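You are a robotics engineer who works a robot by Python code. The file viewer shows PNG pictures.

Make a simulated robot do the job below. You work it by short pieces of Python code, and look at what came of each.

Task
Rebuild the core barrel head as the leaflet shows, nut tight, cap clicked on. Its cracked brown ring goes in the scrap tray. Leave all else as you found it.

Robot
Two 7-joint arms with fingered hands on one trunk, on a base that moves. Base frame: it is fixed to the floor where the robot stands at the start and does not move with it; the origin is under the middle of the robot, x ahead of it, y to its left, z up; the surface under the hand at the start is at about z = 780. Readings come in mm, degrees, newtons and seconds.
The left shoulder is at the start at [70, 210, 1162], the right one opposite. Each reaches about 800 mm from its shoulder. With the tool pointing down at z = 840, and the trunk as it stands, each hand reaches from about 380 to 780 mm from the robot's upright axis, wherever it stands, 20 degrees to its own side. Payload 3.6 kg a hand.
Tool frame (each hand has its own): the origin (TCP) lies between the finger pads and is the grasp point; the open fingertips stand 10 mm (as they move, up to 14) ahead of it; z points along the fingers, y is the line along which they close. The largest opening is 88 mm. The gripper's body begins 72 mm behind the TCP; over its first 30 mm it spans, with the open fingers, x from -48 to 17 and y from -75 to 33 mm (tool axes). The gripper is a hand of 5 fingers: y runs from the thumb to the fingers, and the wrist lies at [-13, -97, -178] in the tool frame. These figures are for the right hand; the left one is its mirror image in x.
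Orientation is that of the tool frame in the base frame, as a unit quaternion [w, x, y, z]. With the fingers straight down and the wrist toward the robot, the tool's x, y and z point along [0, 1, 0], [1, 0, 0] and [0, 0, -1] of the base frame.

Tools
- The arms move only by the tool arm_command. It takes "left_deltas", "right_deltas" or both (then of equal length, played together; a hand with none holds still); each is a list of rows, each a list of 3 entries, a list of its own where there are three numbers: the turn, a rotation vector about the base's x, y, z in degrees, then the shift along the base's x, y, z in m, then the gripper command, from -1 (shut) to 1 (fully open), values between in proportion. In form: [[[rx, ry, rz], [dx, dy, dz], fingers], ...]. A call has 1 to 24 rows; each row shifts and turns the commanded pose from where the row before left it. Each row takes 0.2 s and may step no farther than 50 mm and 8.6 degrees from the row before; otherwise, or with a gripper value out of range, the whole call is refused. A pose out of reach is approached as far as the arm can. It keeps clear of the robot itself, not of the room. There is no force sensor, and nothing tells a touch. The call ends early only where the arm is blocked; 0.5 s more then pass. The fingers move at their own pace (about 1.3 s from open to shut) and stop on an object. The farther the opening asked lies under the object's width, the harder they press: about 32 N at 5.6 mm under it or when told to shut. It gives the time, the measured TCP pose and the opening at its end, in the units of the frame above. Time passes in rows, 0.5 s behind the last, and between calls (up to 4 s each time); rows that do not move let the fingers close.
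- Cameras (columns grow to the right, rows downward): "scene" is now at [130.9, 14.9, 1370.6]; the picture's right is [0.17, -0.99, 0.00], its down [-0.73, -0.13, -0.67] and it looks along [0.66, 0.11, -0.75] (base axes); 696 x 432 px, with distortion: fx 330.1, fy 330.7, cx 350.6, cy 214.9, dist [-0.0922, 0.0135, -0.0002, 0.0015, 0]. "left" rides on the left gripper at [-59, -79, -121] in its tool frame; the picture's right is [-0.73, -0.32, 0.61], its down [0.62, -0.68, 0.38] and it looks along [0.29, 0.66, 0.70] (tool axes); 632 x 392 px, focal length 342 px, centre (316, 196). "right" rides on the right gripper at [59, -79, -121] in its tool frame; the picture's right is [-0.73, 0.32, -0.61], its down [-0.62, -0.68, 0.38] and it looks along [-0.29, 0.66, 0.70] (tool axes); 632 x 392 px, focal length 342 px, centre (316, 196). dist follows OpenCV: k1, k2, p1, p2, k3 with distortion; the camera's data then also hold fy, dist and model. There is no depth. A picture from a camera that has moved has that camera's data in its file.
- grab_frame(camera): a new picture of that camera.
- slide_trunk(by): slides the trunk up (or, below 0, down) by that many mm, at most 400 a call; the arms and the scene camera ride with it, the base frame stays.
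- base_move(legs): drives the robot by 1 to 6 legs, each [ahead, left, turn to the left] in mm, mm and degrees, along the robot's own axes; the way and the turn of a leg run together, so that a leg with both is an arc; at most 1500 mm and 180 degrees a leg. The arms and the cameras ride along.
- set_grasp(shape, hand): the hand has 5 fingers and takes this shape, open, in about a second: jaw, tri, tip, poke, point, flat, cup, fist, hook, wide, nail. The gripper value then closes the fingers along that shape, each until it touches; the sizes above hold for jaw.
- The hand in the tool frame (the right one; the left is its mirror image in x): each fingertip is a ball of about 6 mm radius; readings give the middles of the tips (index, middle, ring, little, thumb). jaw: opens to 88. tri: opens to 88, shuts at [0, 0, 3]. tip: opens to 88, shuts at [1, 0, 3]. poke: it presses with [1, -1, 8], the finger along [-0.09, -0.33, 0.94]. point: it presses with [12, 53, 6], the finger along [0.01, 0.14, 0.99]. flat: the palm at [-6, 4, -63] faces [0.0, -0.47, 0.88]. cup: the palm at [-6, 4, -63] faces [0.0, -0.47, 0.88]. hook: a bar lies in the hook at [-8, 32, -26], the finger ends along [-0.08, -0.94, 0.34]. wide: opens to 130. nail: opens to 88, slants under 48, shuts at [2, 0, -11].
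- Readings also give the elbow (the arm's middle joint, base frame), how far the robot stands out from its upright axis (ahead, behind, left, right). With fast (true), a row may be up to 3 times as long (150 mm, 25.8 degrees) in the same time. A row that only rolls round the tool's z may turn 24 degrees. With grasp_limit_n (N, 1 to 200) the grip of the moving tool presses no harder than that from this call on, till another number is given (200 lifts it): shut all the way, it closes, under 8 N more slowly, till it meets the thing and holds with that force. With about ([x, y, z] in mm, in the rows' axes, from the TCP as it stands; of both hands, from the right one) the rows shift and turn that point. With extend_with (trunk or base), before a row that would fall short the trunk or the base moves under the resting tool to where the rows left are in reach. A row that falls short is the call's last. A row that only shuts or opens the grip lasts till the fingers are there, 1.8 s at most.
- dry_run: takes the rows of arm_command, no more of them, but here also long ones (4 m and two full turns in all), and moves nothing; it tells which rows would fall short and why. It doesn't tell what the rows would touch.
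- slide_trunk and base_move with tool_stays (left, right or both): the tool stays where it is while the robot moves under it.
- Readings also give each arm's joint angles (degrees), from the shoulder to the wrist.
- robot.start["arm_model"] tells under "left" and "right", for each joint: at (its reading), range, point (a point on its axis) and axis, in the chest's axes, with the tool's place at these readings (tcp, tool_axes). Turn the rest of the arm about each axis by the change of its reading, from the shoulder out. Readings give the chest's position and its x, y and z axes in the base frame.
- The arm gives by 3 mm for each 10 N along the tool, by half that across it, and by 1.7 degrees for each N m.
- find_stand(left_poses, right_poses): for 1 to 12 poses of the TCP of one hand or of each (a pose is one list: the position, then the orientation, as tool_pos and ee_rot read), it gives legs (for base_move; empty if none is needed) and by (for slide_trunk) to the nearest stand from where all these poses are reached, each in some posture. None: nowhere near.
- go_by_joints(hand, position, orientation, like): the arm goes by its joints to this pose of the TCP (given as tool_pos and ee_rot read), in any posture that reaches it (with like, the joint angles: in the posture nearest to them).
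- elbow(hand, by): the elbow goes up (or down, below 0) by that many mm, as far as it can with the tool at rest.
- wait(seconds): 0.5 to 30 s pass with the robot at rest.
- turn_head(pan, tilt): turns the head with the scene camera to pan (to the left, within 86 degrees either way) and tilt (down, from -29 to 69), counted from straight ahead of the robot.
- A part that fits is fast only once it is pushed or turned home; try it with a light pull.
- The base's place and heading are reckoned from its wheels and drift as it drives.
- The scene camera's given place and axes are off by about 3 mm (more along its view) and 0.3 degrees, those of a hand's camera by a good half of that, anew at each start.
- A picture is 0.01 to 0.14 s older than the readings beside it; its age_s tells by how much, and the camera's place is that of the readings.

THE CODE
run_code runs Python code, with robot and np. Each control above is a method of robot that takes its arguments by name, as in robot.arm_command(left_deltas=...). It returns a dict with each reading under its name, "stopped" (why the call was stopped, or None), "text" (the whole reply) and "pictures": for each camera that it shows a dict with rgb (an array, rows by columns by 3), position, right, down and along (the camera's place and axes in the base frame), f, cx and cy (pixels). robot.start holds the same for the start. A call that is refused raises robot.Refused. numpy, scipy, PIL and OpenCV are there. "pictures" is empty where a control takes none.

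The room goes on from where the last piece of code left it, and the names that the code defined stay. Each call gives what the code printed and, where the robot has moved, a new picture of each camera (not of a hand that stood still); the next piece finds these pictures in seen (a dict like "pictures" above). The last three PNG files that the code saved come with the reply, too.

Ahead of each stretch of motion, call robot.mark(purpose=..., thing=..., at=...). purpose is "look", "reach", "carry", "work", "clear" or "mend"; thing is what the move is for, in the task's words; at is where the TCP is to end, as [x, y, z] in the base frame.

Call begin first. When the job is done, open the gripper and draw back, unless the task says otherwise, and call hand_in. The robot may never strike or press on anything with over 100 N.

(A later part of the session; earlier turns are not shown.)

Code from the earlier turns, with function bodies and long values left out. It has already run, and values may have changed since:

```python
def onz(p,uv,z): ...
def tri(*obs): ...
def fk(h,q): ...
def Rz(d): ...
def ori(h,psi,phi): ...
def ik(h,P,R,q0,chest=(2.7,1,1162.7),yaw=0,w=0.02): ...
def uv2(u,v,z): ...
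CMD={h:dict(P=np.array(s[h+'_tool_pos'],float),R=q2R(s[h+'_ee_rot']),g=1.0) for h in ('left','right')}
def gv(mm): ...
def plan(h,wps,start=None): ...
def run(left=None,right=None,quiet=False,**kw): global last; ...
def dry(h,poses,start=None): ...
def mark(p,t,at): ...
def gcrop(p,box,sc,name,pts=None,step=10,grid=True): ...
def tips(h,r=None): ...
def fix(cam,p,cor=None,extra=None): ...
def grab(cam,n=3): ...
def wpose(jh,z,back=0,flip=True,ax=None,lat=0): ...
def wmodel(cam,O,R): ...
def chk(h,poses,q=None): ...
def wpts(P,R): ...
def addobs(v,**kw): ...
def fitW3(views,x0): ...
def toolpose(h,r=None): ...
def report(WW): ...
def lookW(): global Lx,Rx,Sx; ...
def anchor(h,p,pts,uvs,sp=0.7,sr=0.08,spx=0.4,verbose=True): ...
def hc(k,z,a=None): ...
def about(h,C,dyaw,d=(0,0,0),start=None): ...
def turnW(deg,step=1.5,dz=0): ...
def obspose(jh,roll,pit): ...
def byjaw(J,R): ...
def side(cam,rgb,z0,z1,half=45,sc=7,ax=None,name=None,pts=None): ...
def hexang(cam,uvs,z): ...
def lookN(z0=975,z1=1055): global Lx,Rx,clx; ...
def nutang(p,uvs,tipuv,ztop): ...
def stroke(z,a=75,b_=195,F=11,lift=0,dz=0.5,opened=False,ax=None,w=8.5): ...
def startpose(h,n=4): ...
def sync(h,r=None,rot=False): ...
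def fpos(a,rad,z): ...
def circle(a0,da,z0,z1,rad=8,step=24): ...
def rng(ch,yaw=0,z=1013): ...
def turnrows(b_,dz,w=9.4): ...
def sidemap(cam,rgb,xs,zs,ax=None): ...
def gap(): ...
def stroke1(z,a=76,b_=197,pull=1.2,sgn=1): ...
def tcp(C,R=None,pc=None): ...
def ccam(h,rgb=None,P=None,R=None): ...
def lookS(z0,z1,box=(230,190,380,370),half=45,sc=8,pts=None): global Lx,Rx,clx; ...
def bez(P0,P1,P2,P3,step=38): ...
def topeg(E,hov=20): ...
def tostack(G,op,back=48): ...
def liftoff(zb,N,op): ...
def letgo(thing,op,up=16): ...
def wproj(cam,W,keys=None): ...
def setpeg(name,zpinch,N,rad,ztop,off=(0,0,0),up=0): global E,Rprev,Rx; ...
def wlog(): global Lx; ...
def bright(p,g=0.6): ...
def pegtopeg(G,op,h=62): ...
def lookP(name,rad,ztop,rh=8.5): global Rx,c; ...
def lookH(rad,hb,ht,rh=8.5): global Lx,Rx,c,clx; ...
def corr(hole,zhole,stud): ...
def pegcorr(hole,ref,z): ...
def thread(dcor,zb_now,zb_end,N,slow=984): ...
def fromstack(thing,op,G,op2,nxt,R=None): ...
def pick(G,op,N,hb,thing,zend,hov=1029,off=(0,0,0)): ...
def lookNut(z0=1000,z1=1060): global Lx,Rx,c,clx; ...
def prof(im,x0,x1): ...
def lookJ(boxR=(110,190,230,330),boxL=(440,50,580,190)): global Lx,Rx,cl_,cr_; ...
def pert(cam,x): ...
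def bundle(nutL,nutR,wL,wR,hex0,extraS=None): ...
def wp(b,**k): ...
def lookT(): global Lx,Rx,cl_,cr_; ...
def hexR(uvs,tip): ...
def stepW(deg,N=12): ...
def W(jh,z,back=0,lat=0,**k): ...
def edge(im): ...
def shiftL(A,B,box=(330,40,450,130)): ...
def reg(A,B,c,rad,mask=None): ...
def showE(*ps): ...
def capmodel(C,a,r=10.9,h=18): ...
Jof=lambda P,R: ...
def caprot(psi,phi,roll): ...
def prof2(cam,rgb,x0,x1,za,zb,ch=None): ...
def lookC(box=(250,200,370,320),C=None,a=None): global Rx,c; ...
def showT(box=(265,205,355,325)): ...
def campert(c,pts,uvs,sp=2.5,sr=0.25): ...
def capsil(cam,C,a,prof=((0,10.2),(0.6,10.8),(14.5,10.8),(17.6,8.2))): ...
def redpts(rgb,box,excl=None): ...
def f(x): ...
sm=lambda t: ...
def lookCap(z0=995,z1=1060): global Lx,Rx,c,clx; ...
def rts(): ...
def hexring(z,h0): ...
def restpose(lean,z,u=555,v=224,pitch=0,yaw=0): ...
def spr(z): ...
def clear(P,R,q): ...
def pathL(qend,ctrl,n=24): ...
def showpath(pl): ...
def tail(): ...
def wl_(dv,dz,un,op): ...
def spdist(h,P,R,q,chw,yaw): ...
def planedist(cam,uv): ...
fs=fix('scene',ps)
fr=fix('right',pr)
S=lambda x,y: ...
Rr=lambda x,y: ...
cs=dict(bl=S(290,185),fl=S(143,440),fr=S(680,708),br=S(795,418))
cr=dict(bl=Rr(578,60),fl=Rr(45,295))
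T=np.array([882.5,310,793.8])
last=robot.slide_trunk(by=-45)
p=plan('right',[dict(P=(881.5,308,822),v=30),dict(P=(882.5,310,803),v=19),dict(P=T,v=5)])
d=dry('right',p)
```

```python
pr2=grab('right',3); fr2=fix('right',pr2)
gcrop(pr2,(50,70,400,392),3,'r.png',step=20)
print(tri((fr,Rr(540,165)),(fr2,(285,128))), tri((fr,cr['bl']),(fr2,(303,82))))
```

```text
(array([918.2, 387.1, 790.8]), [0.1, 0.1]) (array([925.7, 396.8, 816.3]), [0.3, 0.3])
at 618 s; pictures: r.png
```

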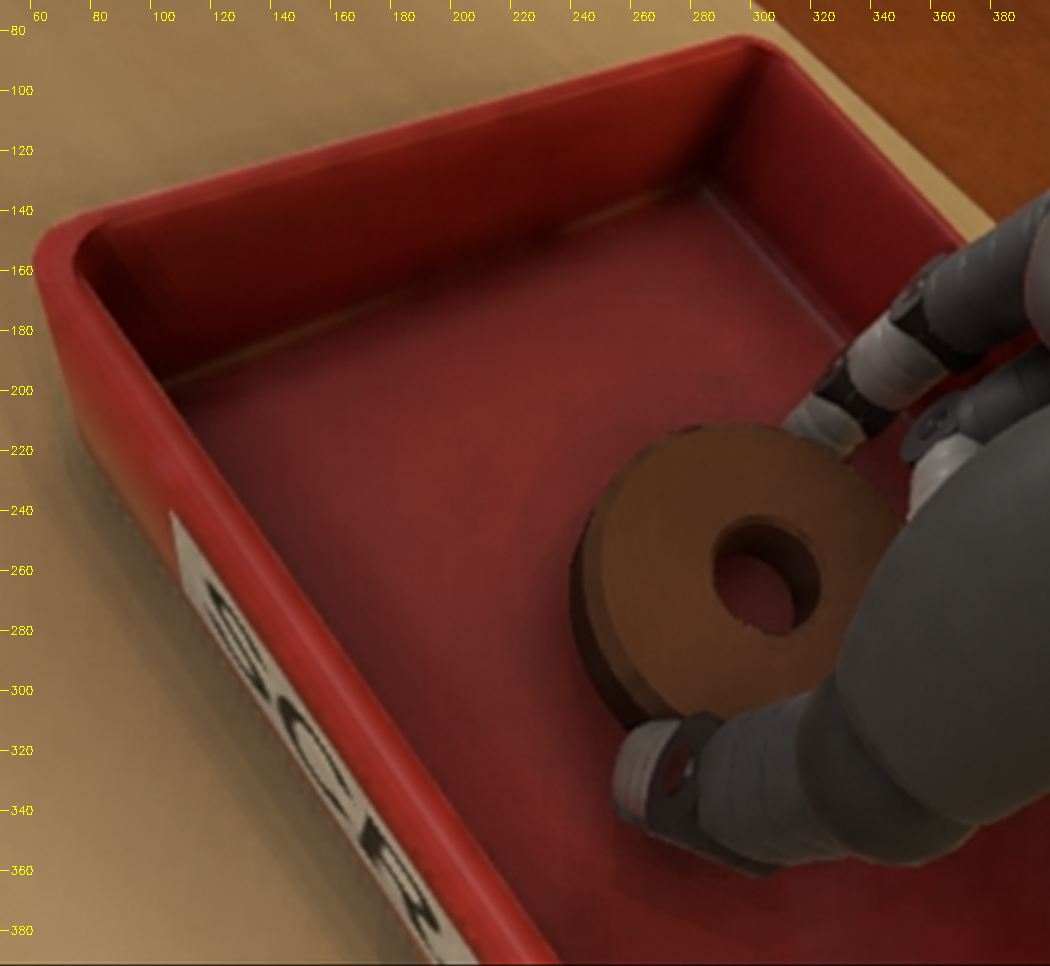

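```python
E=np.array([810,150,950.])
p=plan('right',[dict(g=gv(58)),dict(d=(0,0,20),v=20),dict(d=(0,0,40),v=40),dict(P=(866,278,890),g=1,v=50),dict(P=E,R=ori('right',115,16),v=42)])
d=dry('right',p)
q=np.array(last['right_joint angles']);ch=np.array(last['chest position'])
for P,R,g in p:
    q,e,m=ik('right',P,R,q,ch,yaw=np.radians(37) if abs(Rz(90)[0,0])>0.01 else 37);pts=(Rz(37) if abs(Rz(90)[0,0])<0.01 else Rz(np.radians(37)))@fk('right',q)[2].T;pts=pts.T+ch
    print(P,q,round(e,1),round(m),'elbow',pts[3],'wrist',pts[5])
```

```text
right hand would fall short: row 5, 6, 7, 8, 9 (row 5: joint 3, 7 at its end (1 is at the shoulder); short by 10.0 mm and 1.0 degrees; another posture of the arm reaches the last pose; with extend_with the robot looks for a place from which the rows are in reach)
right fingertips at the last pose, as now bent (base frame): [[835.0, 164.0, 947.0], [817.0, 131.0, 995.0], [822.0, 117.0, 997.0], [826.0, 107.0, 999.0], [781.0, 138.0, 947.0]]
[882.5 310.  793.8] [  70.9   24.  -132.3   37.7   -9.    11.2  148.1] 0.0 15 elbow [ 664.4   63.7 1148.1] wrist [841.5 202.2 960.7]
[882.5 310.  813.8] [  76.8   25.4 -138.8   45.    -1.8    8.6  145.8] 0.0 8 elbow [ 674.7   59.9 1174.6] wrist [841.5 202.2 980.7]
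[882.5 310.  853.8] [  86.7   26.9 -147.    55.5    6.7    6.1  142.8] 0.0 0 elbow [ 685.6   55.5 1220.3] wrist [ 841.5  202.2 1020.7]
[874.2 294.  871.9] [  91.5   31.6 -147.    64.9  -13.7    2.9  160.7] 0.1 0 elbow [ 692.3   31.9 1243.6] wrist [ 833.4  186.1 1038.8]
[866. 278. 890.] [  95.4   36.3 -147.    71.7  -27.7    2.2  172. ] 4.0 0 elbow [ 695.4    7.4 1260.5] wrist [ 829.1  167.1 1054.9]
[852. 246. 905.] [  98.8   44.2 -147.    80.1  -30.9    0.5  172. ] 15.0 0 elbow [ 695.1  -35.  1271.9] wrist [ 820.   128.6 1063.9]
[838. 214. 920.] [ 101.8   52.4 -147.    87.   -34.5    0.2  172. ] 26.0 0 elbow [ 688.5  -78.7 1277.7] wrist [ 810.4   89.9 1071.9]
[824. 182. 935.] [ 104.7   61.1 -147.    92.7  -38.6    1.1  172. ] 37.1 0 elbow [ 675.2 -123.2 1278.2] wrist [ 800.    51.1 1079. ]
[810. 150. 950.] [ 107.8   70.4 -147.    97.5  -43.5    3.4  172. ] 48.1 0 elbow [ 654.3 -167.5 1273.2] wrist [ 788.6   12.  1085.1]
at 618 s; pictures: scene
```

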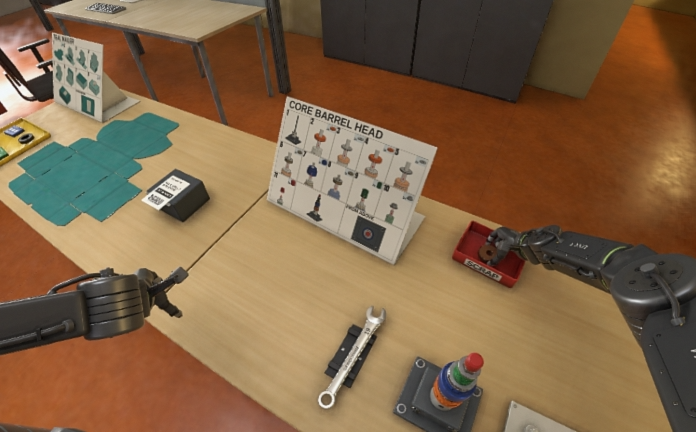

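```python
q0=np.array(last['right_joint angles']);ch=np.array(last['chest position'])
yw=37 if abs(Rz(90)[0,0])<0.01 else np.radians(37)
for E in ([860,250,900.],[820,160,930.]):
  for psi in (80,100,115,127,140):
    for phi in (0,8,16,28):
        q,e,m=ik('right',E,ori('right',psi,phi),q0,ch,yaw=yw)
        if e<0.5: print(E,psi,phi,q.round(0),round(m),spdist('right',np.array(E),None,q,ch,yw))
```

```text
[860, 250, 900.0] 80 0 [  85.   37. -117.   80.   50.  -67.  110.] 14 (241, array([ 693.,   10., 1223.]))
[860, 250, 900.0] 80 8 [  81.   43. -112.   85.   43.  -63.  115.] 18 (237, array([ 692.,  -19., 1214.]))
[860, 250, 900.0] 80 16 [  75.   48. -104.   89.   35.  -59.  119.] 22 (233, array([ 687.,  -48., 1195.]))
[860, 250, 900.0] 80 28 [ 53.  53. -77.  92.  21. -55. 118.] 26 (226, array([ 661.,  -91., 1141.]))
[860, 250, 900.0] 100 0 [  84.   43. -115.   85.   44.  -55.   94.] 26 (246, array([ 694.,  -23., 1223.]))
[860, 250, 900.0] 100 8 [  77.   49. -105.   87.   40.  -51.   94.] 30 (249, array([ 688.,  -53., 1202.]))
[860, 250, 900.0] 100 16 [ 70.  53. -97.  88.  37. -45.  94.] 36 (254, array([ 680.,  -77., 1186.]))
[860, 250, 900.0] 100 28 [ 57.  57. -82.  88.  35. -34.  94.] 47 (262, array([ 664., -106., 1159.]))
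[860, 250, 900.0] 115 8 [  79.   51. -109.   85.   47.  -38.   77.] 38 (267, array([ 688.,  -63., 1212.]))
[860, 250, 900.0] 115 16 [  73.   54. -101.   84.   51.  -31.   72.] 46 (277, array([ 681.,  -82., 1196.]))
[860, 250, 900.0] 115 28 [ 62.  57. -87.  81.  65. -23.  58.] 58 (288, array([ 669., -102., 1170.]))
[860, 250, 900.0] 127 28 [  91.   48. -136.   73.   -1.   10.  140.] 11 (294, array([ 693.,  -50., 1242.]))
[860, 250, 900.0] 140 16 [  94.   44. -138.   72.  -24.   13.  150.] 9 (293, array([ 695.,  -33., 1254.]))
[860, 250, 900.0] 140 28 [  79.   49. -116.   63.  -24.   27.  145.] 27 (284, array([ 689.,  -53., 1207.]))
[820, 160, 930.0] 80 0 [  92.   56. -121.  106.   44.  -72.  114.] 9 (219, array([ 687.,  -88., 1252.]))
[820, 160, 930.0] 80 8 [  82.   62. -109.  109.   36.  -69.  115.] 12 (219, array([ 674., -122., 1227.]))
[820, 160, 930.0] 80 16 [ 68.  67. -94. 111.  30. -65. 116.] 16 (219, array([ 658., -150., 1204.]))
[820, 160, 930.0] 80 28 [ 51.  72. -80. 113.  20. -54. 124.] 27 (224, array([ 637., -179., 1188.]))
[820, 160, 930.0] 100 0 [  81.   64. -107.  108.   37.  -62.   92.] 19 (230, array([ 671., -131., 1226.]))
[820, 160, 930.0] 100 8 [  80.   68. -108.  109.   36.  -54.   96.] 27 (240, array([ 662., -150., 1228.]))
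[820, 160, 930.0] 100 16 [ 62.  72. -88. 109.  34. -47.  93.] 34 (251, array([ 645., -174., 1204.]))
[820, 160, 930.0] 100 28 [ 47.  75. -74. 107.  33. -34.  97.] 37 (267, array([ 628., -195., 1195.]))
[820, 160, 930.0] 115 16 [ 60.  74. -85. 105.  48. -36.  68.] 39 (276, array([ 640., -181., 1206.]))
[820, 160, 930.0] 115 28 [ 57.  76. -84. 101.  62. -22.  60.] 43 (292, array([ 633., -192., 1206.]))
[820, 160, 930.0] 127 28 [ 106.   66. -147.   94.  -18.    7.  148.] 0 (302, array([ 665., -147., 1275.]))
[820, 160, 930.0] 140 16 [ 108.   63. -147.   94.  -51.   11.  167.] 0 (302, array([ 670., -134., 1285.]))
[820, 160, 930.0] 140 28 [  84.   69. -116.   85.  -38.   26.  152.] 20 (302, array([ 659., -157., 1234.]))
at 618 s; pictures: none, as the robot has not moved
```

```python
E=np.array([822,165,925.])
p=plan('right',[dict(g=gv(58)),dict(d=(0,0,18),v=20),dict(d=(0,0,30),v=40),dict(P=(874,292,872),R=ori('right',130,23),g=gv(70),v=50),dict(P=(860,256,895),R=ori('right',135,29),g=1,v=50),dict(P=E,R=ori('right',140,32),v=36)])
d=dry('right',p)
if 'fall short:' not in d['text']:
    mark('clear','cracked brown ring',E)
    r=run(right=p)
```

```text
every row is in reach
right fingertips at the last pose, as now bent (base frame): [[838.0, 188.0, 923.0], [845.0, 143.0, 963.0], [856.0, 132.0, 960.0], [864.0, 125.0, 959.0], [800.0, 142.0, 923.0]]
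t=620.7 right pos [824.1 163.8 924.3] err [ 2.1 -1.2 -0.7] rot err [-0.1  0.3  0. ] open 78.8 q [  91.5   65.5 -129.3   81.   -14.4   27.6  135. ]
at 621 s; pictures: scene, right
```

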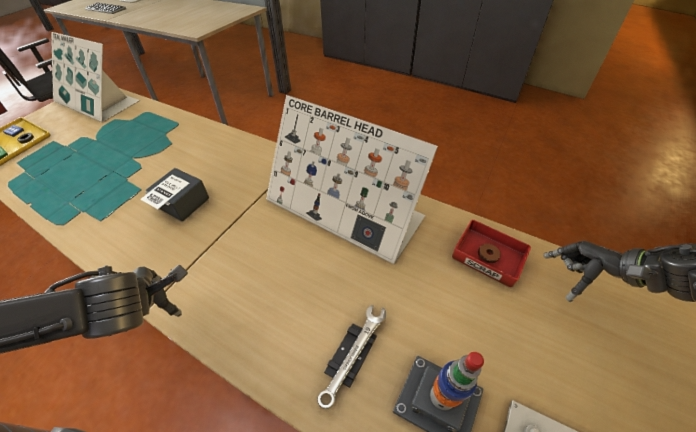

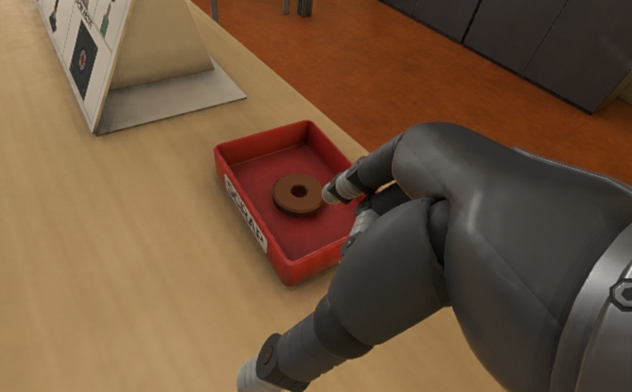

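```python
ps=grab('scene',5)
gcrop(ps,(300,290,560,432),5,'s.png',grid=False)
gcrop(ps,(255,90,545,295),4.5,'l.png',grid=False)
fs=fix('scene',ps)
print(onz(fs,(455.5,249.5),821), onz(fs,(515.5,278),821))
```

```text
[806.9 365.9 821. ] [840.3 220.9 821. ]
at 624 s; pictures: s.png, l.png
```

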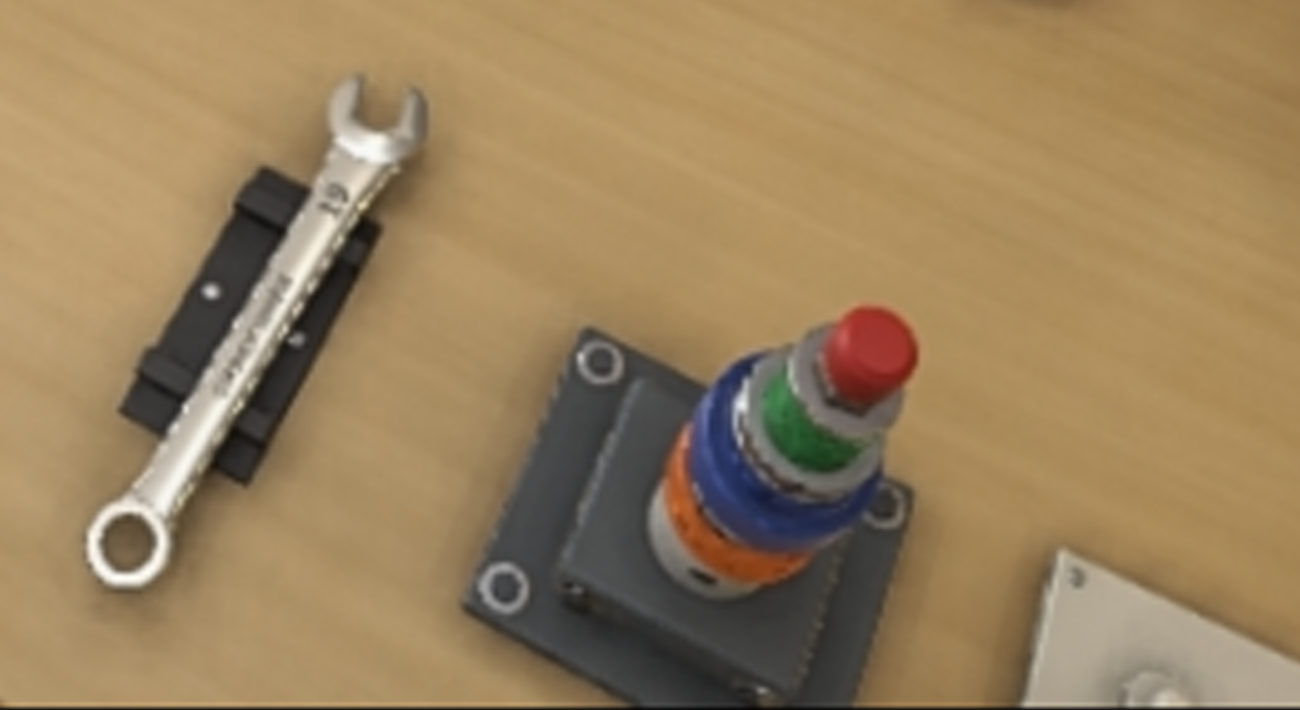

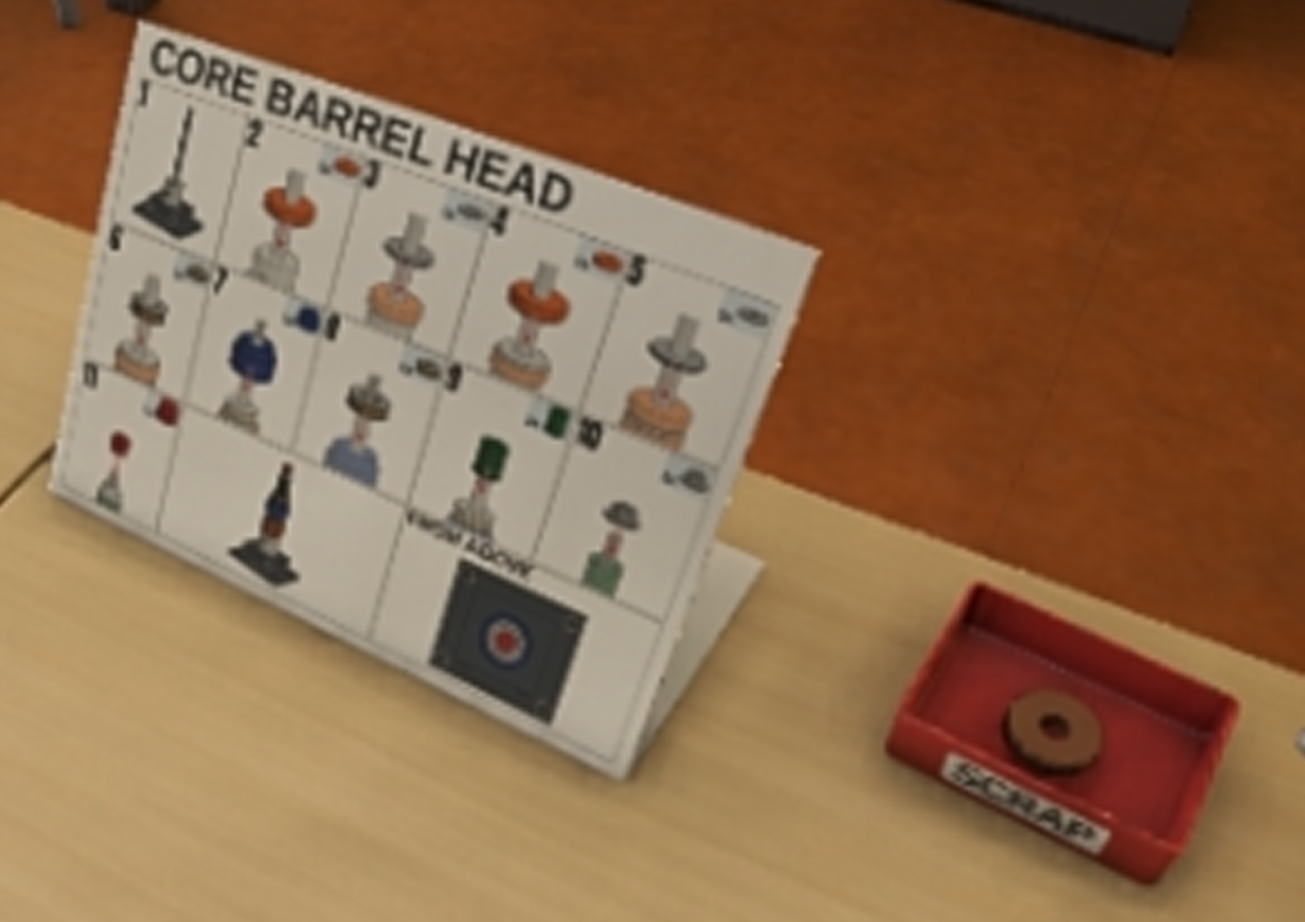

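Request:
hand_in()

```text
Handed in.
```

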